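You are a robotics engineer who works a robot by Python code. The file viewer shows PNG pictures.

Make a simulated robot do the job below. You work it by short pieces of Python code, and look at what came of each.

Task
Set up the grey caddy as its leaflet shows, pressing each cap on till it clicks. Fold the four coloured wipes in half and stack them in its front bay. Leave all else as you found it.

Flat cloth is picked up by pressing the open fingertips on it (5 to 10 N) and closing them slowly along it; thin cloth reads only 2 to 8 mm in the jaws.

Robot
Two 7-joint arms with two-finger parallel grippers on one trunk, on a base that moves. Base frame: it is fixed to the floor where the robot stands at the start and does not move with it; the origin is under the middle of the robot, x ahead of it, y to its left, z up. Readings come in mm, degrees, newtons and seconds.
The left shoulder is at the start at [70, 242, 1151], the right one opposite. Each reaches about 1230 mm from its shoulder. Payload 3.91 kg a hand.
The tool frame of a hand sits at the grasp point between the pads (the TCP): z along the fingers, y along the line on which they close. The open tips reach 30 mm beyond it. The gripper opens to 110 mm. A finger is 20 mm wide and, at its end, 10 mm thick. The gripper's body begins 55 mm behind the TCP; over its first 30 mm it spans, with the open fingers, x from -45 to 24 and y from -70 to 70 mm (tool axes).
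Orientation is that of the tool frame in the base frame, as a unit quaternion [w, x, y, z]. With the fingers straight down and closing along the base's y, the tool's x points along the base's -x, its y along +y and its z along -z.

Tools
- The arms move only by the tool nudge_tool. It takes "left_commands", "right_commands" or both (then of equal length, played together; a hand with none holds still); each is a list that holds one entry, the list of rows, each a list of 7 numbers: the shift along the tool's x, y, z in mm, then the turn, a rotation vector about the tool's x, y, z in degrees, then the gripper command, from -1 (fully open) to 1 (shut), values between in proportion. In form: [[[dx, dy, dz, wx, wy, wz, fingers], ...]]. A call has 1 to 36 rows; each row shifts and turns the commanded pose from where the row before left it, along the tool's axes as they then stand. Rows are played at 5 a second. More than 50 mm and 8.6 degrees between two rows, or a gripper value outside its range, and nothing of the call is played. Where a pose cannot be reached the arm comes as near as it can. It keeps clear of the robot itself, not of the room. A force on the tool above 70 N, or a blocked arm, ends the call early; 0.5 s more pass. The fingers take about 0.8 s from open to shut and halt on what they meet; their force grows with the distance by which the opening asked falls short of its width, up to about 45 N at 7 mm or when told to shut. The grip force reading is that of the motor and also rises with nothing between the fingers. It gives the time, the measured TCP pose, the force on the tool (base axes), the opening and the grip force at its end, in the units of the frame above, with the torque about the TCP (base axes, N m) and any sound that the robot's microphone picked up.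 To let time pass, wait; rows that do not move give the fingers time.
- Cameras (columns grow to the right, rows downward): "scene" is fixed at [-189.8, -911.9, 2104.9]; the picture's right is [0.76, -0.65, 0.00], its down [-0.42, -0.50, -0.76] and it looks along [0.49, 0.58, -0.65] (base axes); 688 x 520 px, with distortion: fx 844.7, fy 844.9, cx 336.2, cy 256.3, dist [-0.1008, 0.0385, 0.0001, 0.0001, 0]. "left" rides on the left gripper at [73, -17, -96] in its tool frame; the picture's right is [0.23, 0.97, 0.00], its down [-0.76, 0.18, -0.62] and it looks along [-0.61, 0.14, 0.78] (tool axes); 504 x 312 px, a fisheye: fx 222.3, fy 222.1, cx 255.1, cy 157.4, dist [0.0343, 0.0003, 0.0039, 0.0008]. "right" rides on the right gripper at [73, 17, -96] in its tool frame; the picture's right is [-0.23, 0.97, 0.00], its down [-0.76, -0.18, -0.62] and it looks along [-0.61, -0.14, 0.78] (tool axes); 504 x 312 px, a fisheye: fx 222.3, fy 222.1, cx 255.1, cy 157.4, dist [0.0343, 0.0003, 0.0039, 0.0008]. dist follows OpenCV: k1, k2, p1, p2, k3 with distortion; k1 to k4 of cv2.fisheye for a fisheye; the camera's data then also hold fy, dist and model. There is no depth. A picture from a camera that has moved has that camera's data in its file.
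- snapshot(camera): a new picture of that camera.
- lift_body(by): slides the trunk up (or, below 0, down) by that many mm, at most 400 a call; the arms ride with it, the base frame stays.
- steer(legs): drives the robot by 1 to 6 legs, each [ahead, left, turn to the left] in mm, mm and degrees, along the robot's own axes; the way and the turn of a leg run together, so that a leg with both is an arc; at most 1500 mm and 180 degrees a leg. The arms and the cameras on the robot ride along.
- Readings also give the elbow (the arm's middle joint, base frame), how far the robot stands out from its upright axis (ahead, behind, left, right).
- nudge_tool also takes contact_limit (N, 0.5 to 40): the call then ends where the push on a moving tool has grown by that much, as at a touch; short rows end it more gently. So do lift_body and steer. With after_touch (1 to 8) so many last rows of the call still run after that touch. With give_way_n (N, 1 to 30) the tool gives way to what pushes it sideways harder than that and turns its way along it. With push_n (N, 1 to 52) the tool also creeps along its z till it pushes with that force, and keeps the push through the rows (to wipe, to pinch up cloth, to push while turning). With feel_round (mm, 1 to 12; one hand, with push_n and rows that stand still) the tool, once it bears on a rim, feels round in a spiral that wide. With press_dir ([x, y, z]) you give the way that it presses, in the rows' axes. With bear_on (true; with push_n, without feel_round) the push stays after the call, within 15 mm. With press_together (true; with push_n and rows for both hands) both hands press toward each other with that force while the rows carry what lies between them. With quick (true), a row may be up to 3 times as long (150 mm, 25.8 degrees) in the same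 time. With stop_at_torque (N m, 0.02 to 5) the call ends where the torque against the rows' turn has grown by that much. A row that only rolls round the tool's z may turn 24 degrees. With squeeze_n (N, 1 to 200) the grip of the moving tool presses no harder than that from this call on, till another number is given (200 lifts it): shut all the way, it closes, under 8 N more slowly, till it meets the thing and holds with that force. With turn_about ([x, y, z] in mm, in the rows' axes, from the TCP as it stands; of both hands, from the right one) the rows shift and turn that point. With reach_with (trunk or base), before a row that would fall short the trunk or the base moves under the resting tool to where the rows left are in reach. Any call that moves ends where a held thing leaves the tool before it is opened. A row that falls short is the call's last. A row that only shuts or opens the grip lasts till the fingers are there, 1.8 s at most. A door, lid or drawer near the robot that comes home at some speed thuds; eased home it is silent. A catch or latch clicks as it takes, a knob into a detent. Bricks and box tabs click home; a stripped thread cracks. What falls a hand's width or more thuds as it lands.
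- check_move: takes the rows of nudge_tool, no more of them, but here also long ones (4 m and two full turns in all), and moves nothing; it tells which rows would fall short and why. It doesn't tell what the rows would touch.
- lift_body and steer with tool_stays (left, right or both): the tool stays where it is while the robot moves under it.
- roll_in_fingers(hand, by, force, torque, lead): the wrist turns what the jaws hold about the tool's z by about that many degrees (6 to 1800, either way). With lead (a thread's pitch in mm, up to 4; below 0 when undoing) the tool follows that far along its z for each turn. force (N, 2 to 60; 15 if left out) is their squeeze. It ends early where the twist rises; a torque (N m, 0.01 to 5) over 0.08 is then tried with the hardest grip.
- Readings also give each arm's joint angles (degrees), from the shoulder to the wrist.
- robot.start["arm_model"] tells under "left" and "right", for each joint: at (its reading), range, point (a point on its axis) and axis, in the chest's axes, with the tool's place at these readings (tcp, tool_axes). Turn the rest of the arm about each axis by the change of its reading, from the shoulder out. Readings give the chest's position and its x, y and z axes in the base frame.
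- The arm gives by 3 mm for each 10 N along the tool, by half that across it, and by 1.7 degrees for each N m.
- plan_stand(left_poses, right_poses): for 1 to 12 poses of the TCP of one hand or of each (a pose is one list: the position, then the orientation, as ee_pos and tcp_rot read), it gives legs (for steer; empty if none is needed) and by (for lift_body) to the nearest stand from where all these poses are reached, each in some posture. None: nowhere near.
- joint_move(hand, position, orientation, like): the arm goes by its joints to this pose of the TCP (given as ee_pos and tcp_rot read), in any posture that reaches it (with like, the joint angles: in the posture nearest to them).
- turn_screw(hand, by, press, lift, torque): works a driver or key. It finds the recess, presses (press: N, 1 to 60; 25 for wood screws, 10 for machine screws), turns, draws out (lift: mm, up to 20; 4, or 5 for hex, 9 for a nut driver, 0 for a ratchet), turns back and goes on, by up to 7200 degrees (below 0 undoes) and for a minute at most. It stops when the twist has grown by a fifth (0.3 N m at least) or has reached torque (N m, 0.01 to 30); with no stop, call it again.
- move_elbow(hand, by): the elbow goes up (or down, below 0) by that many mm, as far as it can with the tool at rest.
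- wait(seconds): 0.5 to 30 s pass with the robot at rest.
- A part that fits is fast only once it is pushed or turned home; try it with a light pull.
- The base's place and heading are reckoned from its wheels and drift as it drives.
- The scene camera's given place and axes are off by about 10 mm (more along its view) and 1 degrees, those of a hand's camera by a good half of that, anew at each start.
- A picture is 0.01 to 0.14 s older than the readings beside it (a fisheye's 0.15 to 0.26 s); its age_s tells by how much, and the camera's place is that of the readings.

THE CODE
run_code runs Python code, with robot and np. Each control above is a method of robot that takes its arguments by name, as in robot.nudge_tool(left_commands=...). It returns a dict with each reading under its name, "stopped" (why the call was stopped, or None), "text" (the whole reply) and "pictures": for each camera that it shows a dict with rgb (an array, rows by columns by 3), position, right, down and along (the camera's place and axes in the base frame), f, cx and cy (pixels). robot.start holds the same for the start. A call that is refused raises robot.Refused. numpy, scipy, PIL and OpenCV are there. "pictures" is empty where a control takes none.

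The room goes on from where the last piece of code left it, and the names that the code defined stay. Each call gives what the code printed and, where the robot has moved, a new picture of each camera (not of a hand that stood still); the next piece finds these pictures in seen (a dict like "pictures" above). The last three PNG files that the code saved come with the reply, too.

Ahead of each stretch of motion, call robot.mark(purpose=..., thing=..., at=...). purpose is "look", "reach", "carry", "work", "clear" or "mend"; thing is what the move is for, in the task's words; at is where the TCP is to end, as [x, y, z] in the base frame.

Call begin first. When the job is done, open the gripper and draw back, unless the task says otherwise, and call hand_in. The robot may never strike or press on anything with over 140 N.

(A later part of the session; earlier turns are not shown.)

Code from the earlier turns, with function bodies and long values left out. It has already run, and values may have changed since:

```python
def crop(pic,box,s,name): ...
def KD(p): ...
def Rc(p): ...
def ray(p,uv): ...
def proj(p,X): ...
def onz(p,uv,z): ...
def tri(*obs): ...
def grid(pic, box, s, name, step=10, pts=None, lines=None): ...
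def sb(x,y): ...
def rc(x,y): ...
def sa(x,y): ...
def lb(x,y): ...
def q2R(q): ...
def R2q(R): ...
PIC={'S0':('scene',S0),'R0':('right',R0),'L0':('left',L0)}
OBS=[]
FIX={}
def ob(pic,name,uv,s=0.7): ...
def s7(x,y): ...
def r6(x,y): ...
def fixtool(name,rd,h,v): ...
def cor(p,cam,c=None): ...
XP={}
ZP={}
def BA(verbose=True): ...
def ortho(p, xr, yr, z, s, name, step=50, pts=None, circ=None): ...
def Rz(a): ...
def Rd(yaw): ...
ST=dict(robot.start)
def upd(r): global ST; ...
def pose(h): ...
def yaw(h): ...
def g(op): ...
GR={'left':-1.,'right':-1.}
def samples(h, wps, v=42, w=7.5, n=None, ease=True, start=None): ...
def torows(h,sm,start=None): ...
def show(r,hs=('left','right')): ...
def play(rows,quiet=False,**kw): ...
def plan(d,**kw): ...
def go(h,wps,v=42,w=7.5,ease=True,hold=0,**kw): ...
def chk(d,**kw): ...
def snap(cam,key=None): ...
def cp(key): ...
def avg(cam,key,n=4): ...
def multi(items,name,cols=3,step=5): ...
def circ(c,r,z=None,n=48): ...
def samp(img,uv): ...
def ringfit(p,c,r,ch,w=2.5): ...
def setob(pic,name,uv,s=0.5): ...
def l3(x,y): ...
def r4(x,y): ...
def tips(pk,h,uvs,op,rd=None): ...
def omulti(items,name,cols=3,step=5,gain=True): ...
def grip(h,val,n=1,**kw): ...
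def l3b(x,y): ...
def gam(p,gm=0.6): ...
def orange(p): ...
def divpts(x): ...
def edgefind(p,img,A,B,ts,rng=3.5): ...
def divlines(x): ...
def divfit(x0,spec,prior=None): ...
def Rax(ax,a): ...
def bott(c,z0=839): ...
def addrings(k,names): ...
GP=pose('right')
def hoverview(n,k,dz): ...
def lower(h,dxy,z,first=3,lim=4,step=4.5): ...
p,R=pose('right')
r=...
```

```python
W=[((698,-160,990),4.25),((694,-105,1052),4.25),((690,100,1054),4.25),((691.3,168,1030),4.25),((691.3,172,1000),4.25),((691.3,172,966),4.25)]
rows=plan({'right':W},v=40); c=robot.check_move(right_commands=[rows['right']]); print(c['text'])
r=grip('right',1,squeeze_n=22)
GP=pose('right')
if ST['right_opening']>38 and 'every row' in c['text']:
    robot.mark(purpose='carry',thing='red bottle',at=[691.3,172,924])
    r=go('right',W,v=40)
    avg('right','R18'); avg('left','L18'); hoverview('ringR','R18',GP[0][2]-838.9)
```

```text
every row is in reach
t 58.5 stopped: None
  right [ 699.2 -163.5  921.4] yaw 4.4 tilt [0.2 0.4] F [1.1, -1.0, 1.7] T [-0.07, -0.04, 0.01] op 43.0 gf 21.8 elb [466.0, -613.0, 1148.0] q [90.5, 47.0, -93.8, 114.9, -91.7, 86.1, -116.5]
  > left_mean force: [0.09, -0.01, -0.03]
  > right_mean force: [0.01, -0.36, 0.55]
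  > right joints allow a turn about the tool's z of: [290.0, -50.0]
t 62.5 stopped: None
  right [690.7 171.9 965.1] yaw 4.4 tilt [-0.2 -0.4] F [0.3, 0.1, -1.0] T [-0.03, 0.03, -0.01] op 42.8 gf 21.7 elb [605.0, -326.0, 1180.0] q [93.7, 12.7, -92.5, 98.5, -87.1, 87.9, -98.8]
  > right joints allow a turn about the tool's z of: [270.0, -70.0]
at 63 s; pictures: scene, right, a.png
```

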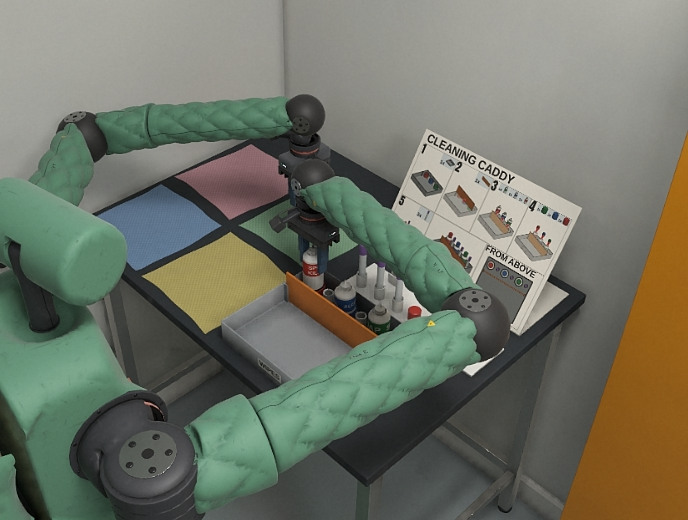

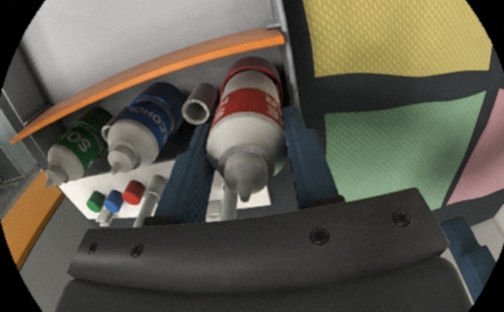

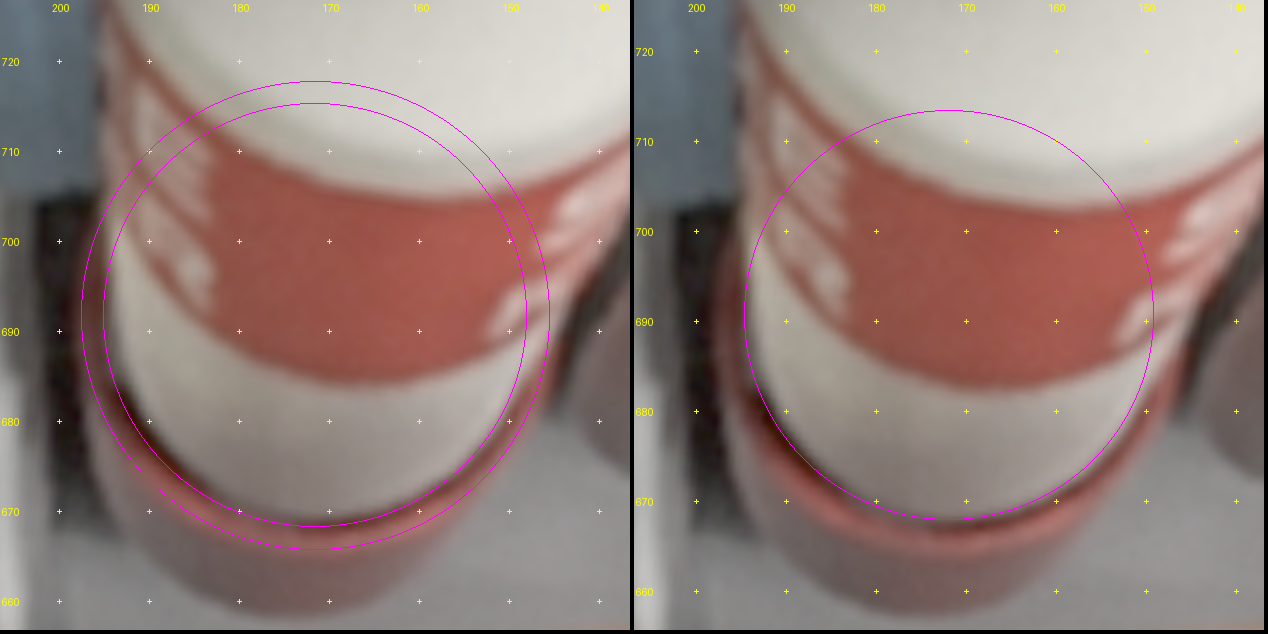

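```python
r=lower('right',(0.9,0.3),925.3,lim=5)
if not r['stopped']:
    r=play({'right':[[0,0,0.8,0,0,0,1],[0,0,0,0,0,0,g(58)]]})
avg('right','R19',3)
def capm(c,z0=843.9): return [circ(c,13,z0),circ(c,13,z0+23.5)]
grid(cp('L4'),(170,50,240,180),8,'a.png',10,lines=sum([capm(XP[n]) for n in('capR','capB','capG')],[]))
print({n:XP[n] for n in('capR','capB','capG')})
```

```text
t 65.5 stopped: stopped in row 11 (right hand): the force on the tool changed by as much as was asked; the commanded pose now lies on the row's line, as far along as the tool got
  right [691.9 172.5 928.3] yaw 4.4 tilt [-0.2 -0.4] F [0.6, -0.3, 0.0] T [0.07, 0.0, -0.02] op 43.0 gf 21.7 elb [606.0, -324.0, 1160.0] q [91.6, 12.6, -94.0, 98.3, -89.4, 86.2, -98.8]
  > right joints allow a turn about the tool's z of: [270.0, -70.0]
  > stopped in row 11 (right hand): the force on the tool changed by as much as was asked; the commanded pose now lies on the row's line, as far along as the tool got
{'capR': array([814.19, -22.39, 867.18]), 'capB': array([830.48, -74.84, 867.32]), 'capG': array([ 831.21, -118.43,  868.02])}
at 66 s; pictures: scene, right, a.png
```

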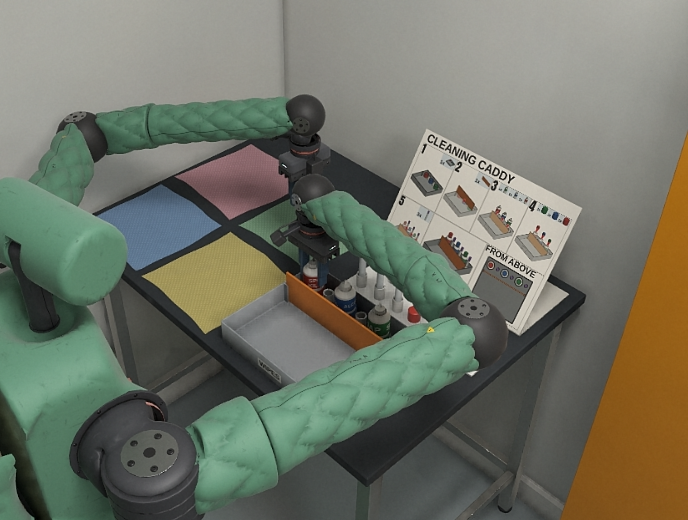

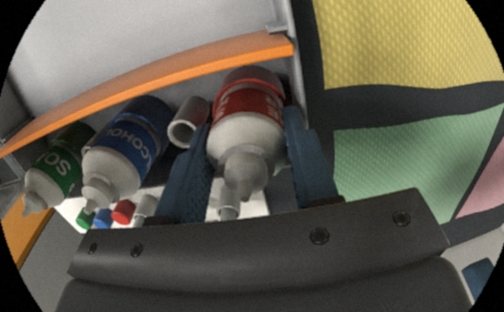

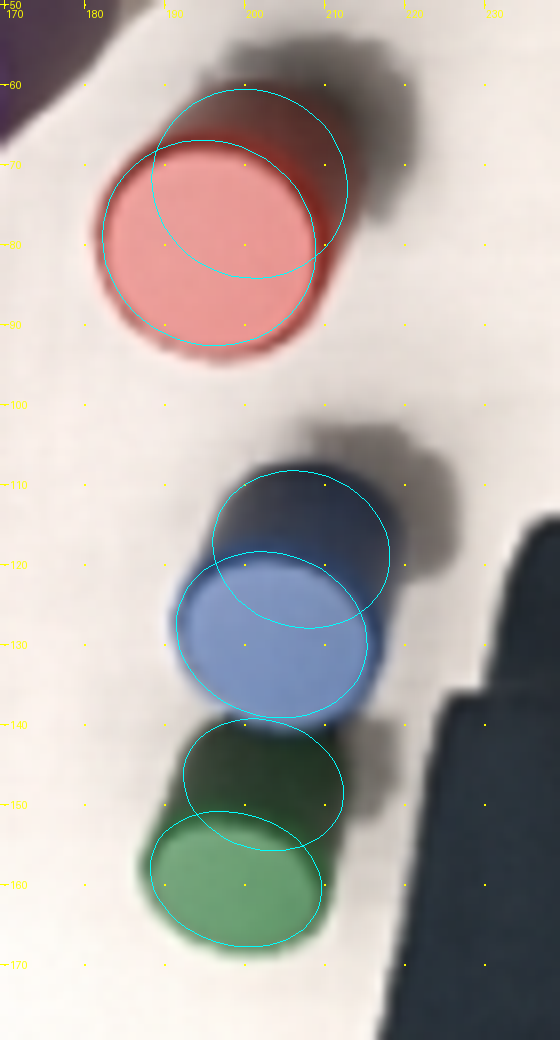

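```python
print('holder',onz(cp('S0'),[s7(1000,750)],843.9), tri((cp('S0'),s7(1000,688)),(cp('R5'),(280+135/5-.5,985/5-.5))))
r=play({'right':[[0,0,2.0,0,0,0,1],[0,0,0.8,0,0,0,1],[0,0,0,0,0,0,g(58)]]})
robot.mark(purpose='reach',thing='green cap',at=[831,-118.5,881])
p,R=pose('right')
D={'right':[(p+[0,0,32],4.25,g(58)),(p+[3,-10,80],0,g(56)),((790,-50,1010),-65,g(42)),((829,-116,975),-85.75,g(40)),((831,-118.5,915),-85.75)],
   'left':[((790,370,1045),-60),((800,420,1075),0,g(50))]}
rows=plan(D,v=40); c=robot.check_move(left_commands=[rows['left']],right_commands=[rows['right']]); print(len(rows['left']),c['text'])
if 'every row' in c['text']:
    r=play(rows); avg('right','R20',3)
    def capm(c,z0=843.9): return [circ(c,14.3,z0),circ(c,13.2,z0+23.7)]
    grid(cp('R20'),(130,0,400,230),5,'a.png',20,lines=sum([capm(XP[n]) for n in('capR','capB','capG')],[]))
```

```text
holder [[ 870.71 -144.34  843.9 ]] (array([ 867.99, -142.45,  865.35]), [3.8, 3.8])
t 66.4 stopped: None
  right [691.2 171.1 927. ] yaw 4.5 tilt [-0.1 -0. ] F [0.0, -1.3, 4.3] T [0.18, 0.0, -0.01] op 57.8 gf 0.0 elb [605.0, -326.0, 1159.0] q [91.5, 12.8, -94.0, 98.5, -89.6, 85.9, -98.8]
  > right joints allow a turn about the tool's z of: [270.0, -70.0]
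19 every row is in reach
t 71.2 stopped: None
  right [ 830.7 -117.9  914.8] yaw -85.7 tilt [ 0.1 -0.4] F [0.1, 0.0, 0.2] T [0.0, 0.02, 0.0] op 40.0 gf 0.1 elb [532.0, -526.0, 1160.0] q [92.0, 35.4, -96.4, 94.7, -89.5, 84.6, -35.1]
  left [ 800.   420.3 1075.2] yaw -0.2 tilt [-0.1 -0.1] F [0.0, -0.2, -0.1] T [0.01, 0.0, 0.0] op 48.5 gf 0.0 elb [382.0, 685.0, 1150.0] q [88.6, 58.6, -74.4, 96.4, 90.6, -104.0, 37.6]
  > left joints allow a turn about the tool's z of: [200.0, -130.0]
  > right joints allow a turn about the tool's z of: [210.0, -130.0]
at 71 s; pictures: scene, right, left, a.png
```

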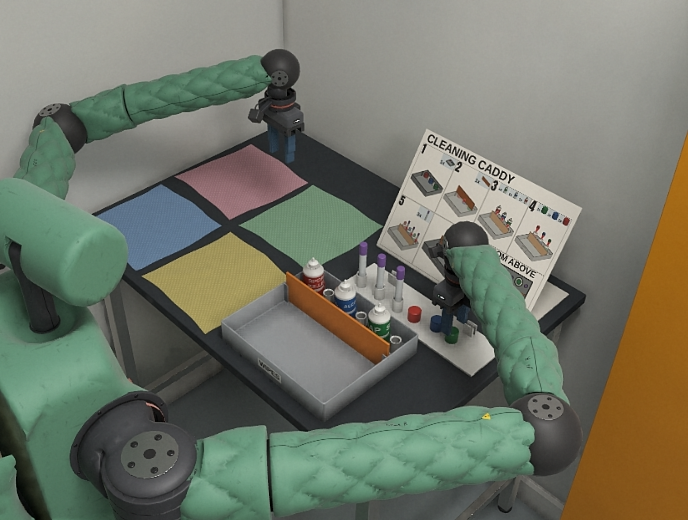

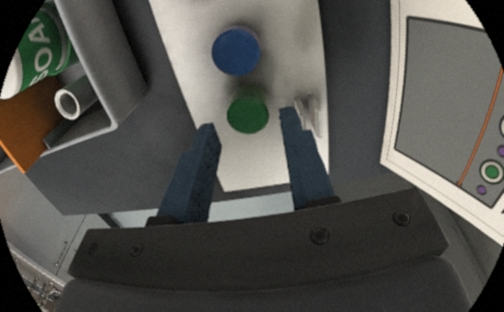

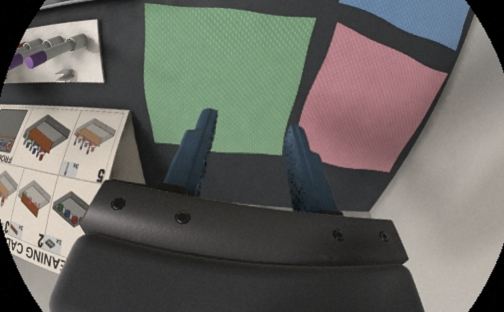

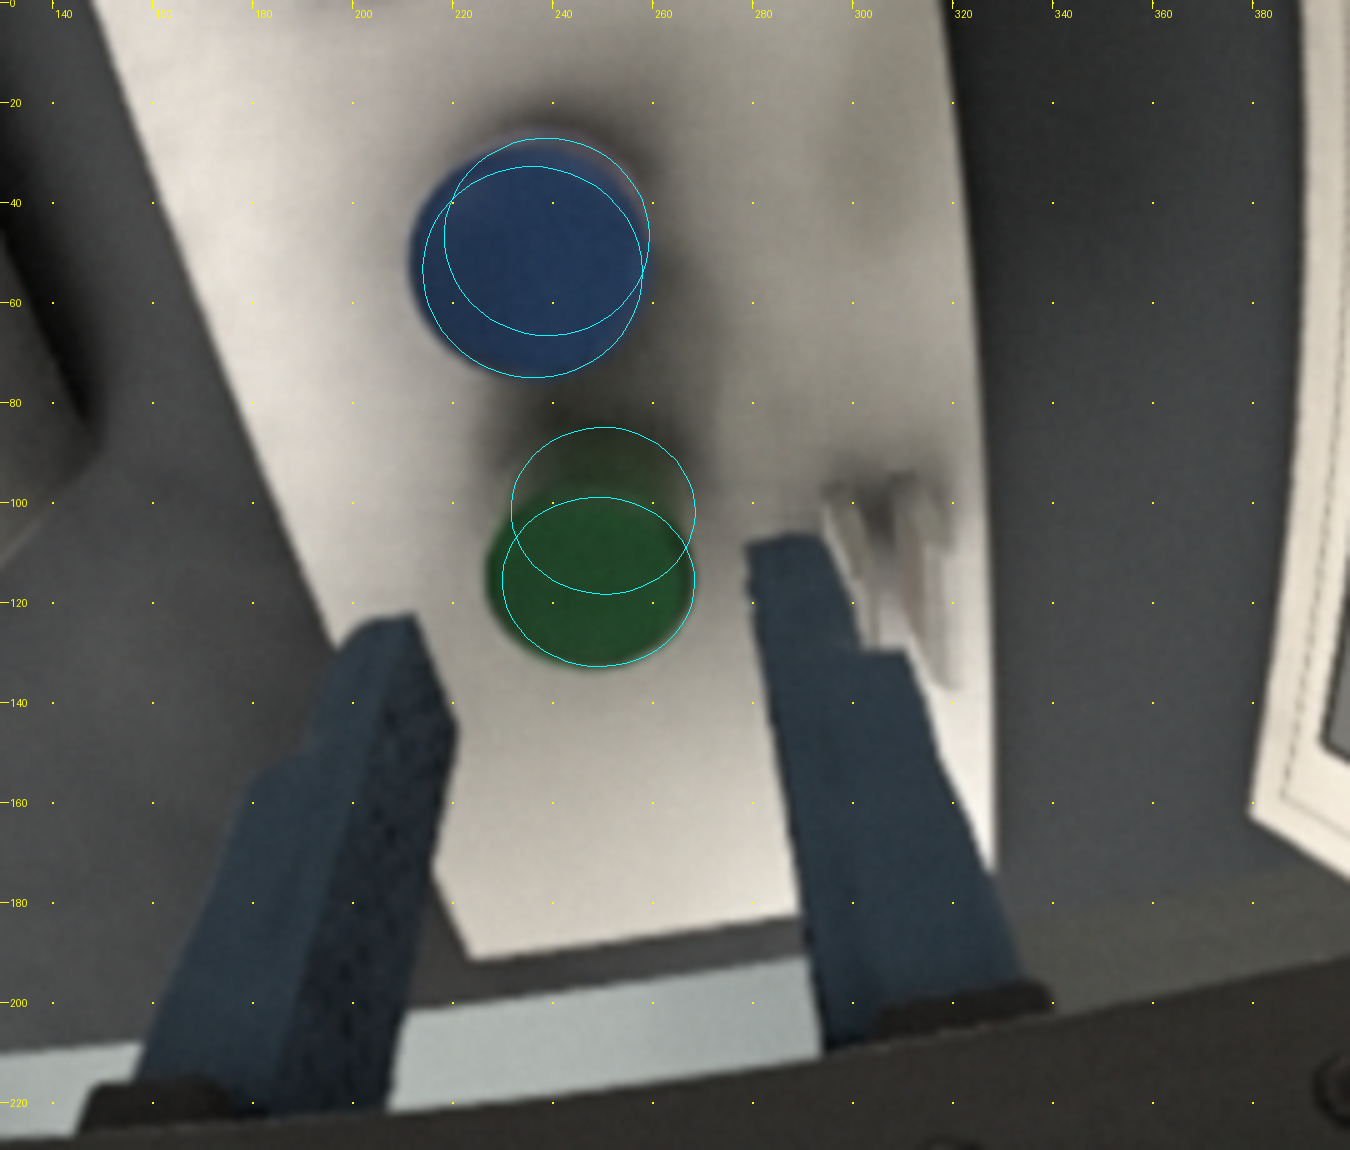

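```python
setob('R20','capB',(235.0,51.3));setob('R20','capG',(247.3,114.8));setob('R20','boardFR',(223.7,191.3))
addrings('R20',['tubeC'])
OBS[:]=[o for o in OBS if not(o[0]=='R20' and o[1]=='boardFR')]
BA()
print({n:XP[n] for n in('capR','capB','capG')})
c=onz(cp('R20'),(247.3,114.8),867.3); print(c)
r=go('right',[((c[0],c[1],884),-85.75)],v=12,contact_limit=6)
avg('right','R21',3)
grid(cp('R21'),(150,40,350,230),5,'a.png',20,lines=capm(c))
```

```text
R20 tubeC [-2.66  0.2   0.  ] 11.25
S0 rms 0.39 []
L0 rms 0.47 []
R0 rms 0.59 [('rightf1', [-0.5, 2.3]), ('rightf3', [0.5, 1.5])]
R1 rms 0.44 []
L1 rms 0.3 []
S1 rms 0.16 []
L2 rms 0.96 [('penC', [-0.8, 2.0]), ('tubeC', [-1.4, 1.6])]
L5 rms 0.55 []
L4 rms 0.88 [('capB', [-0.0, -1.6]), ('tipG', [0.1, -1.8]), ('tipR', [0.5, -1.6])]
R10 rms 0.15 []
S10 rms 0.41 []
R13 rms 0.29 []
R11 rms 0.37 []
R20 rms 0.29 []
{'scene': array([ 0.06, -7.41,  1.78,  1.2 ,  0.76, -0.48]), 'left': array([ 2.63, -2.03, -7.49, -0.36,  0.12,  0.46]), 'right': array([ 5.3 , -2.44,  8.22,  0.27, -0.19, -0.38])}
{'board': np.float64(844.5), 'captop': np.float64(868.0), 'divtop': np.float64(924.8), 'pentop': np.float64(961.3), 'rim': np.float64(892.6), 'ringtop': np.float64(878.5), 'table': np.float64(839.6), 'tubetop': np.float64(886.8), 'tip': np.float64(945.3)}
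sd [[4.11 4.35 3.19 0.14 0.13 0.11]
 [0.47 0.48 0.53 0.11 0.1  0.05]
 [0.31 0.41 0.52 0.1  0.06 0.05]]
{'capR': array([814.  , -21.96, 867.75]), 'capB': array([830.56, -73.14, 867.85]), 'capG': array([ 830.79, -116.63,  868.54])}
[ 830.53 -117.05  867.3 ]
t 73.0 stopped: None
  right [ 830.7 -117.1  884.2] yaw -85.8 tilt [-0.2  0.2] F [0.1, 0.0, 0.1] T [0.0, 0.01, -0.01] op 40.0 gf 0.0 elb [532.0, -525.0, 1143.0] q [90.0, 35.3, -96.9, 94.2, -90.7, 82.7, -35.3]
  > right joints allow a turn about the tool's z of: [200.0, -130.0]
at 73 s; pictures: scene, right, a.png
```

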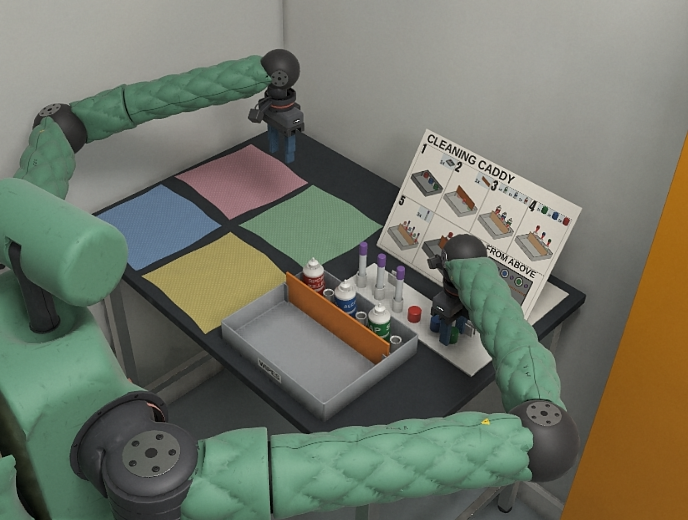

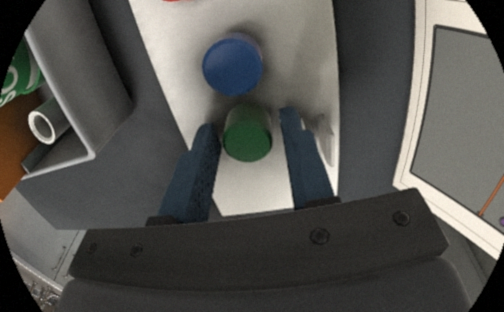

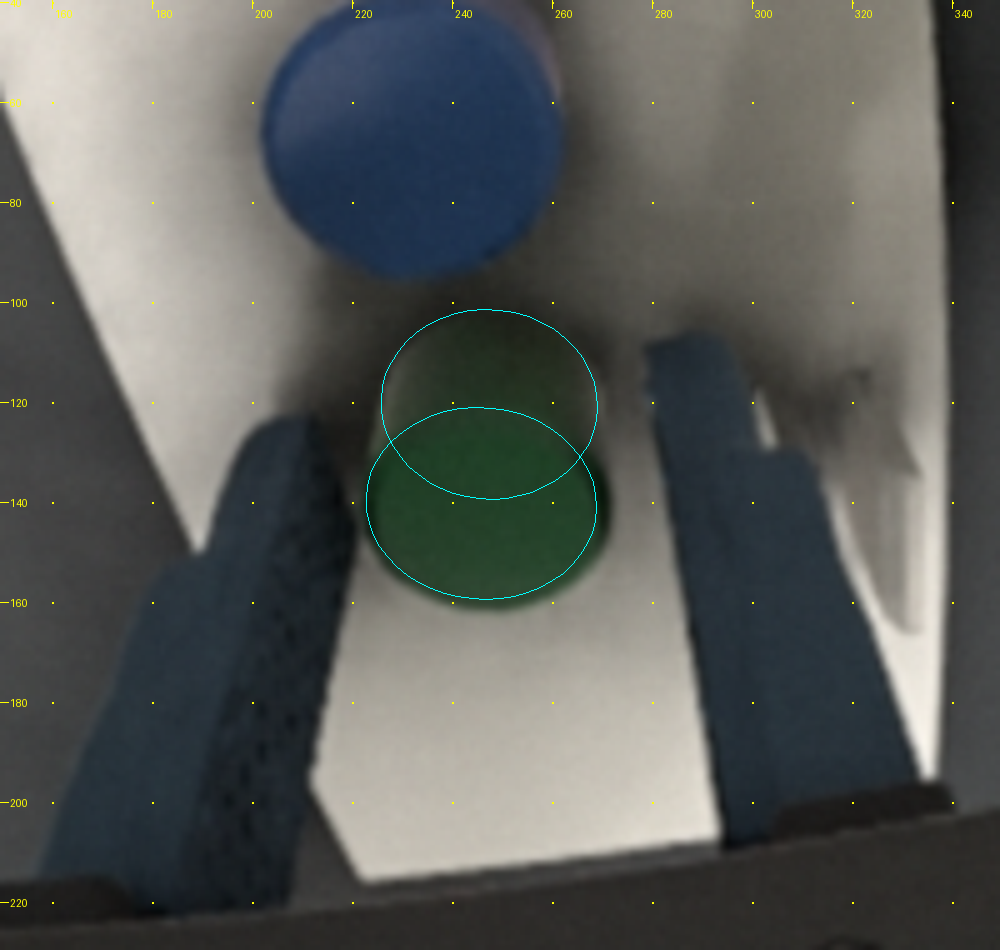

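```python
r=grip('right',1,squeeze_n=200)
GP=pose('right'); avg('right','R22',3)
if ST['right_opening']>20:
    robot.mark(purpose='carry',thing='green cap',at=[705.3,-24,970])
    r=go('right',[((829,-116,935),-85.75),((790,-95,1000),-85.75),((712,-42,1008),-85.75)],v=38)
    avg('right','R23',4)
    t=pose('right')[0]
    grid(gam(cp('R23'),.7),(170,0,330,180),7,'a.png',10,lines=bott(XP['ringG'],843)[2:]+capm(t,t[2]-(GP[0][2]-844.5)))
```

```text
t 73.8 stopped: None
  right [ 829.9 -117.2  884.4] yaw -85.7 tilt [-0.2  0.2] F [-0.1, -0.4, 0.4] T [0.06, -0.02, -0.02] op 27.8 gf 45.3 elb [532.0, -525.0, 1143.0] q [90.0, 35.3, -96.9, 94.3, -90.7, 82.7, -35.2]
  > left_mean force: [0.03, -0.21, 0.0]
  > right_mean force: [0.04, -0.23, 0.2]
  > right joints allow a turn about the tool's z of: [200.0, -130.0]
t 75.8 stopped: None
  right [ 711.9  -40.9 1007.7] yaw -86.0 tilt [ 0.  -0.2] F [0.2, 0.2, 0.3] T [-0.01, 0.02, -0.01] op 27.8 gf 45.1 elb [534.0, -516.0, 1210.0] q [97.9, 34.1, -93.2, 109.3, -84.0, 88.8, -19.1]
  > right joints allow a turn about the tool's z of: [190.0, -150.0]
at 76 s; pictures: scene, right, a.png
```

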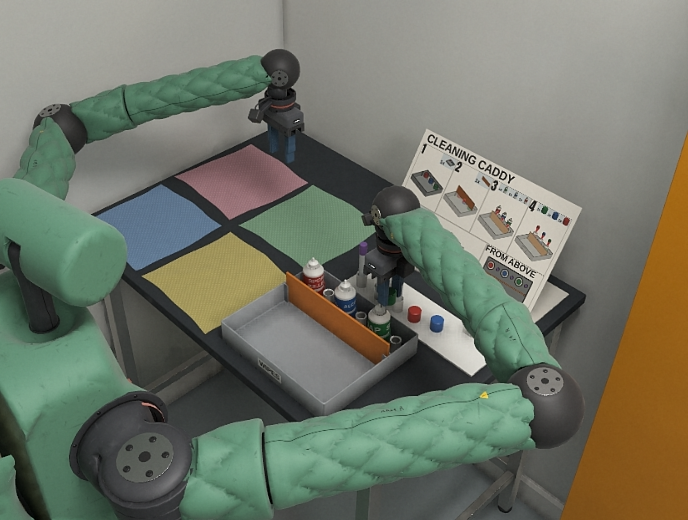

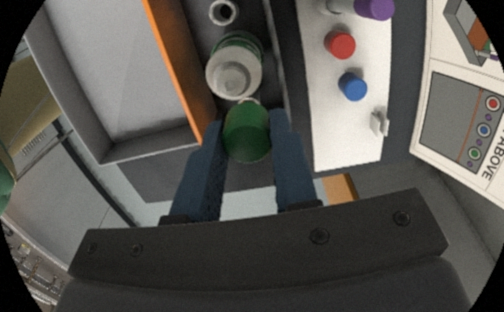

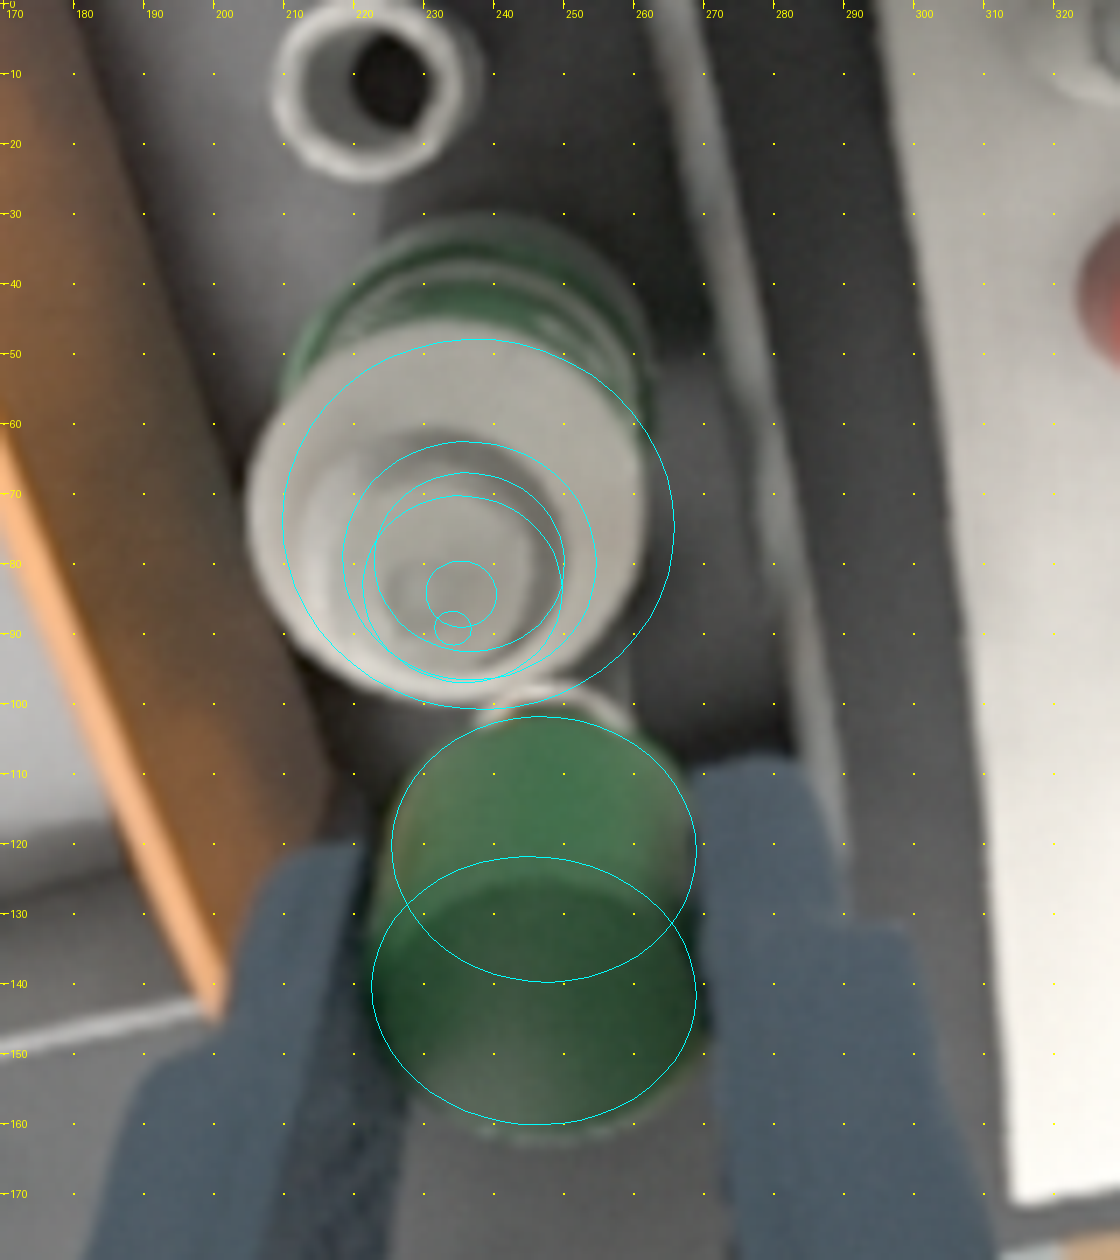

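```python
def enh(p,lo=None,hi=None,box=None):
    q=dict(p); a=p['rgb'].astype(float); q['rgb']=np.clip((a-lo)/(hi-lo)*255,0,255).astype(np.uint8); return q
p=cp('R23'); print(ringfit(p,XP['tubeB'],10.6,None,2.0),XP['tubeB'])
c=XP['ringG']; avg('scene','S23',4)
omulti([(enh(p,40,170),(702,-22,843+75),30,9,[(702,-22.5,22.7)]),(enh(p,40,170),(702,-22,843+87),30,9,[(702,-22.5,14.5)]),(enh(p,90,160),(702,-22,843+96),30,9,[(702,-22.5,10.5)]),(enh(p,90,160),(702,-22,843+107),30,9,[(702,-22.5,2)]),(gam(p),(705,-24,878.5),30,9,[(*c[:2],24.7)]),(gam(p),(702,25,886.8),30,9,[(*XP['tubeB'][:2],10.6)])],'a.png',3,10)
d=np.abs(PIC['S23'][1]['rgb'].astype(int)-PIC['S1'][1]['rgb'].astype(int))
multi([(gam(cp('S1')),(330,400),30,8),(gam(cp('S23')),(330,400),30,8),(gam(cp('S23')),(380,320),30,8),(gam(cp('S1')),(230,325),30,8),(gam(cp('S23')),(230,325),30,8),(gam(cp('S23')),(330,285),30,8)],'b.png',3,10)
```

```text
(array([703.57,  25.22, 886.66]), np.float64(10.8488329653138)) [701.81  25.78 886.66]
at 76 s; pictures: a.png, b.png
```

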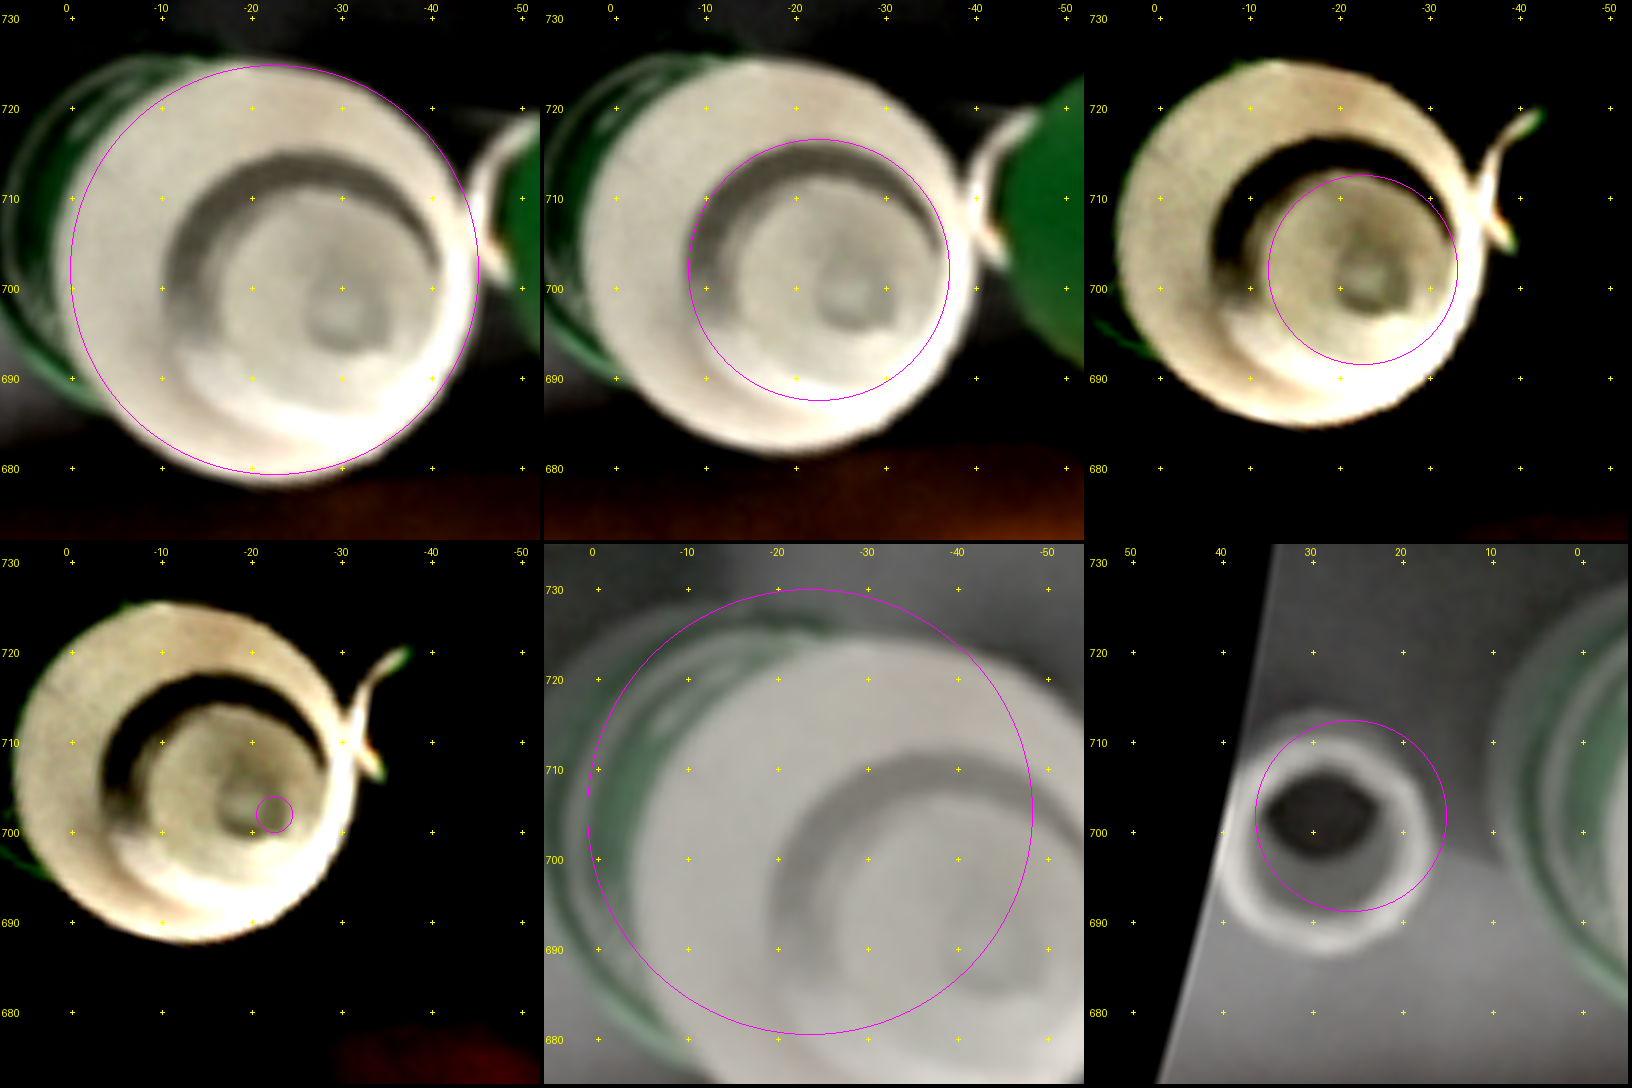

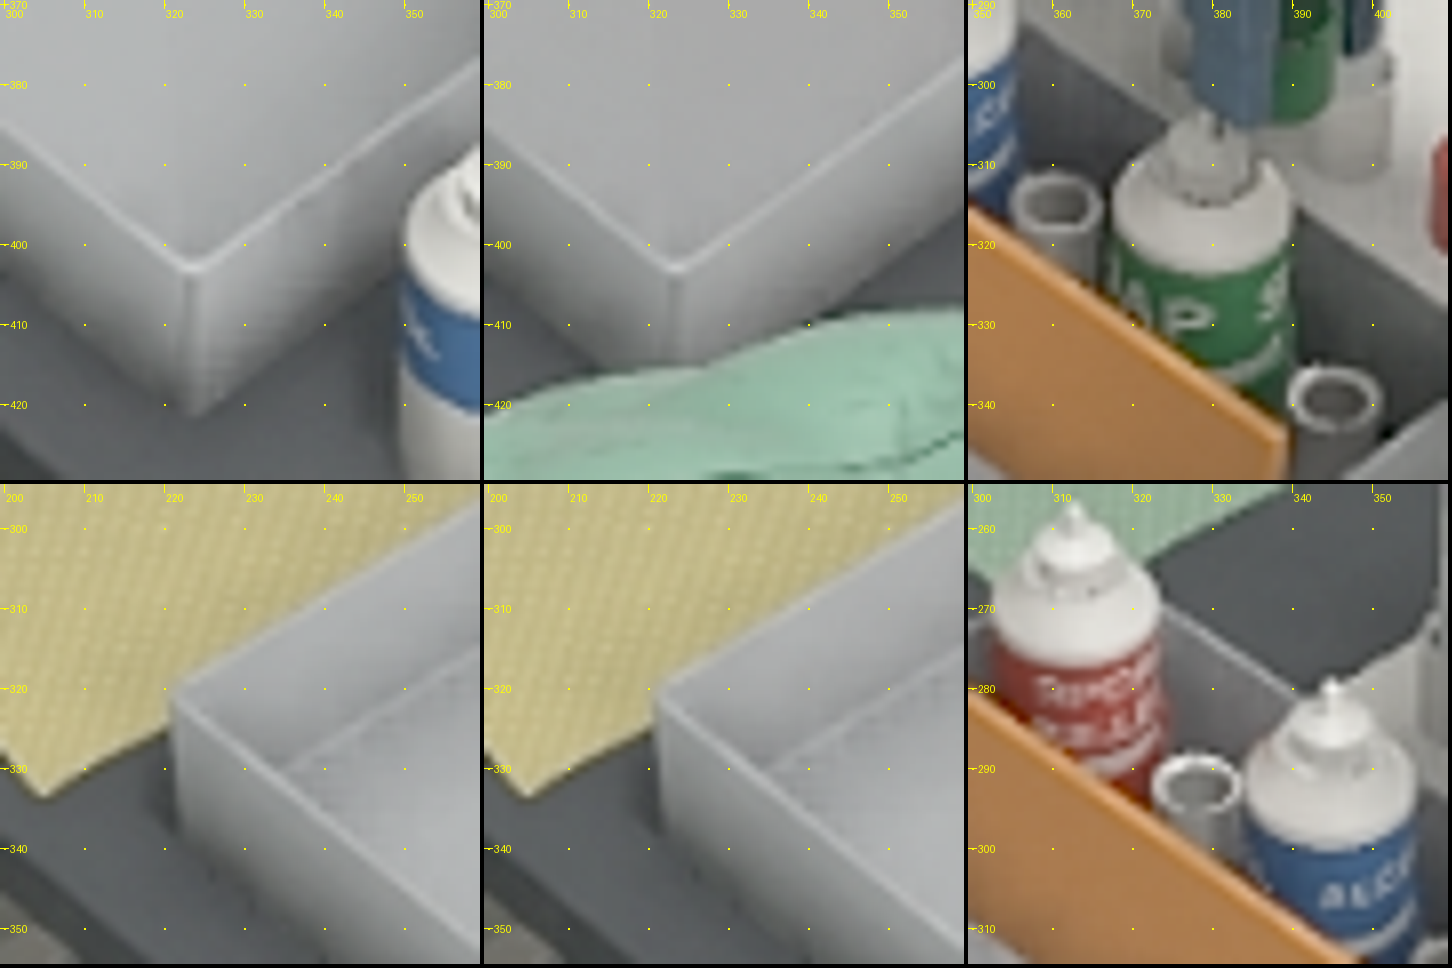

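```python
p=PIC['R23'][1]; t,R=pose('right'); print(R.T@(p['position']-t),(R.T@Rc(p)).round(3),p['age_s'])
q=snap('right'); print(q['position'],p['position'], np.abs(q['rgb'].astype(int)-p['rgb']).mean())
print(r['text'])
grid(cp('R23'),(60,0,440,200),4,'a.png',20,pts=[XP[n] for n in XP if n not in FIX])
grid(cp('R21'),(0,0,440,230),3,'b.png',20,pts=[XP[n] for n in XP if n not in FIX])
```

```text
[ 72.4   17.37 -96.11] [[-0.23 -0.76 -0.61]
 [ 0.97 -0.18 -0.14]
 [-0.   -0.62  0.78]] 0.206
[ 724.2   32.8 1103.6] [ 724.2   32.8 1103.6] 2.6598154931488267
time_s: 75.8
left_ee_pos: [799.7, 419.6, 1075.4]
left_tcp_rot: [-0.001, 0.002, 1.0, -0.001]
left_ft_force: [0.0, -0.1, -0.1]
left_ft_torque: [0.0, 0.0, 0.0]
left_opening: 48.5
left_gripper_force: 0.0
left_joint angles: [88.5, 58.5, -74.2, 96.4, 90.5, -104.1, 37.6]
left_elbow: [383.0, 685.0, 1149.0]
right_ee_pos: [711.9, -40.9, 1007.7]
right_tcp_rot: [0.001, 0.682, 0.731, -0.001]
right_ft_force: [0.2, 0.2, 0.3]
right_ft_torque: [-0.01, 0.02, -0.01]
right_opening: 27.8
right_gripper_force: 45.1
right_joint angles: [97.9, 34.1, -93.2, 109.3, -84.0, 88.8, -19.1]
right_elbow: [534.0, -516.0, 1210.0]
right joints allow a turn about the tool's z of: [190.0, -150.0]
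trunk travel left (down, up): [-593.0, 347.0]
robot x, y, heading: [0.5, -1.5, 0.1]
stands out: [860.0, 270.0, 780.0, 590.0]
chest position: [11.4, 2.5, 1146.8]
chest axes: [[1.0, -0.0003, -0.0099], [0.0003, 1.0, -0.0022], [0.0099, 0.0022, 0.9999]]
at 76 s; pictures: a.png, b.png
```

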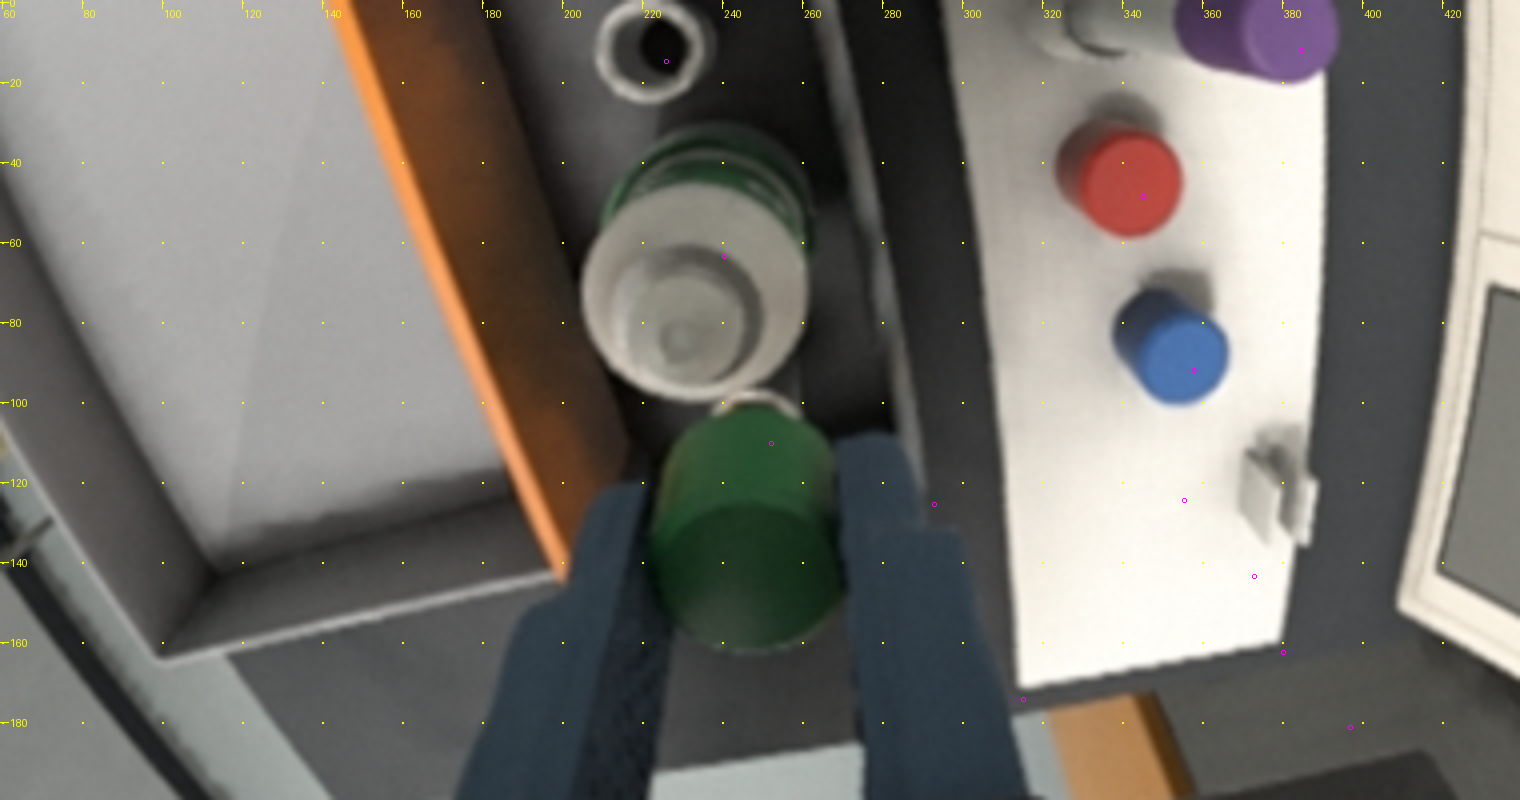

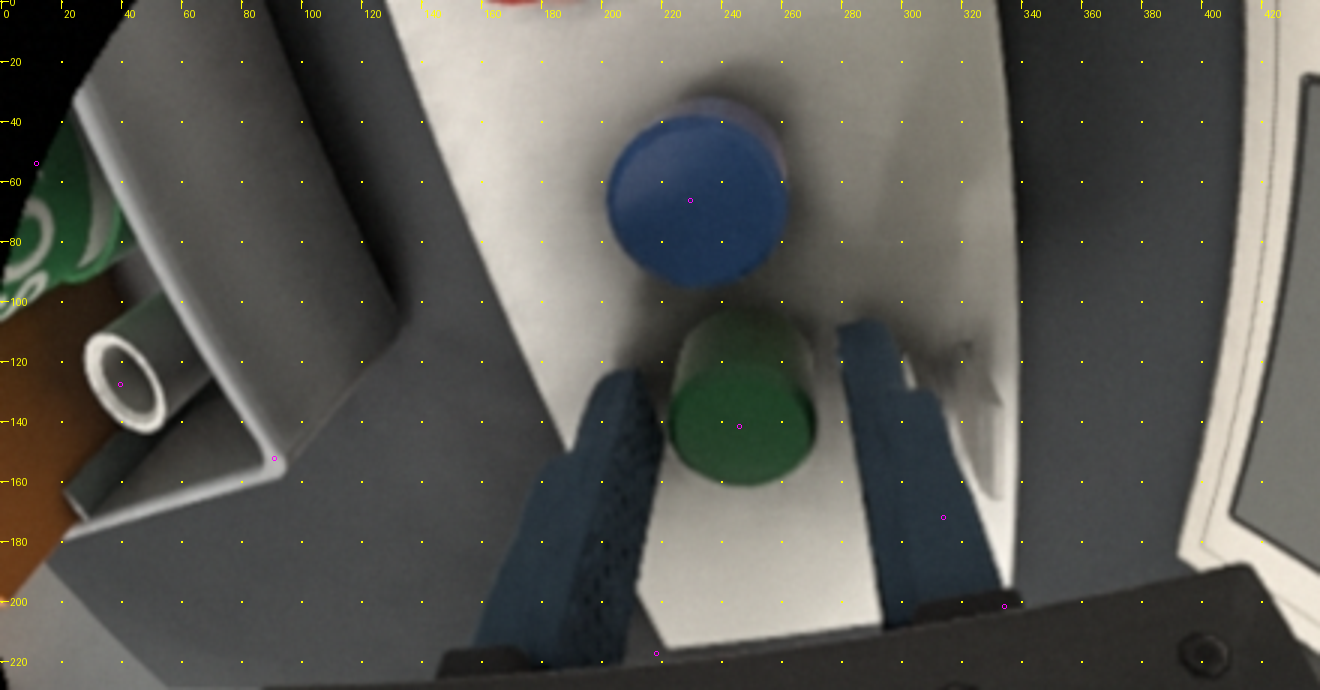

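```python
r=upd(robot.wait(seconds=0.5)); show(r,('right',))
avg('right','R24',4); avg('left','L24',4); avg('scene','S24',4)
grid(cp('R24'),(60,0,440,200),4,'a.png',20,pts=[XP[n] for n in XP if n not in FIX])
grid(cp('L24'),(0,0,504,230),3,'b.png',20,pts=[XP[n] for n in XP if n not in FIX])
```

```text
t 76.3 stopped: None
  right [ 712.1  -41.6 1007.1] yaw -86.0 tilt [ 0.  -0.2] F [0.2, -0.2, 0.2] T [0.03, 0.03, 0.0] op 27.8 gf 44.8 elb [534.0, -516.0, 1209.0] q [97.9, 34.2, -93.2, 109.3, -84.0, 88.8, -19.2]
  > left_mean force: [-0.01, -0.17, -0.07]
  > right_mean force: [0.22, -0.05, 0.22]
at 76 s; pictures: scene, a.png, b.png
```

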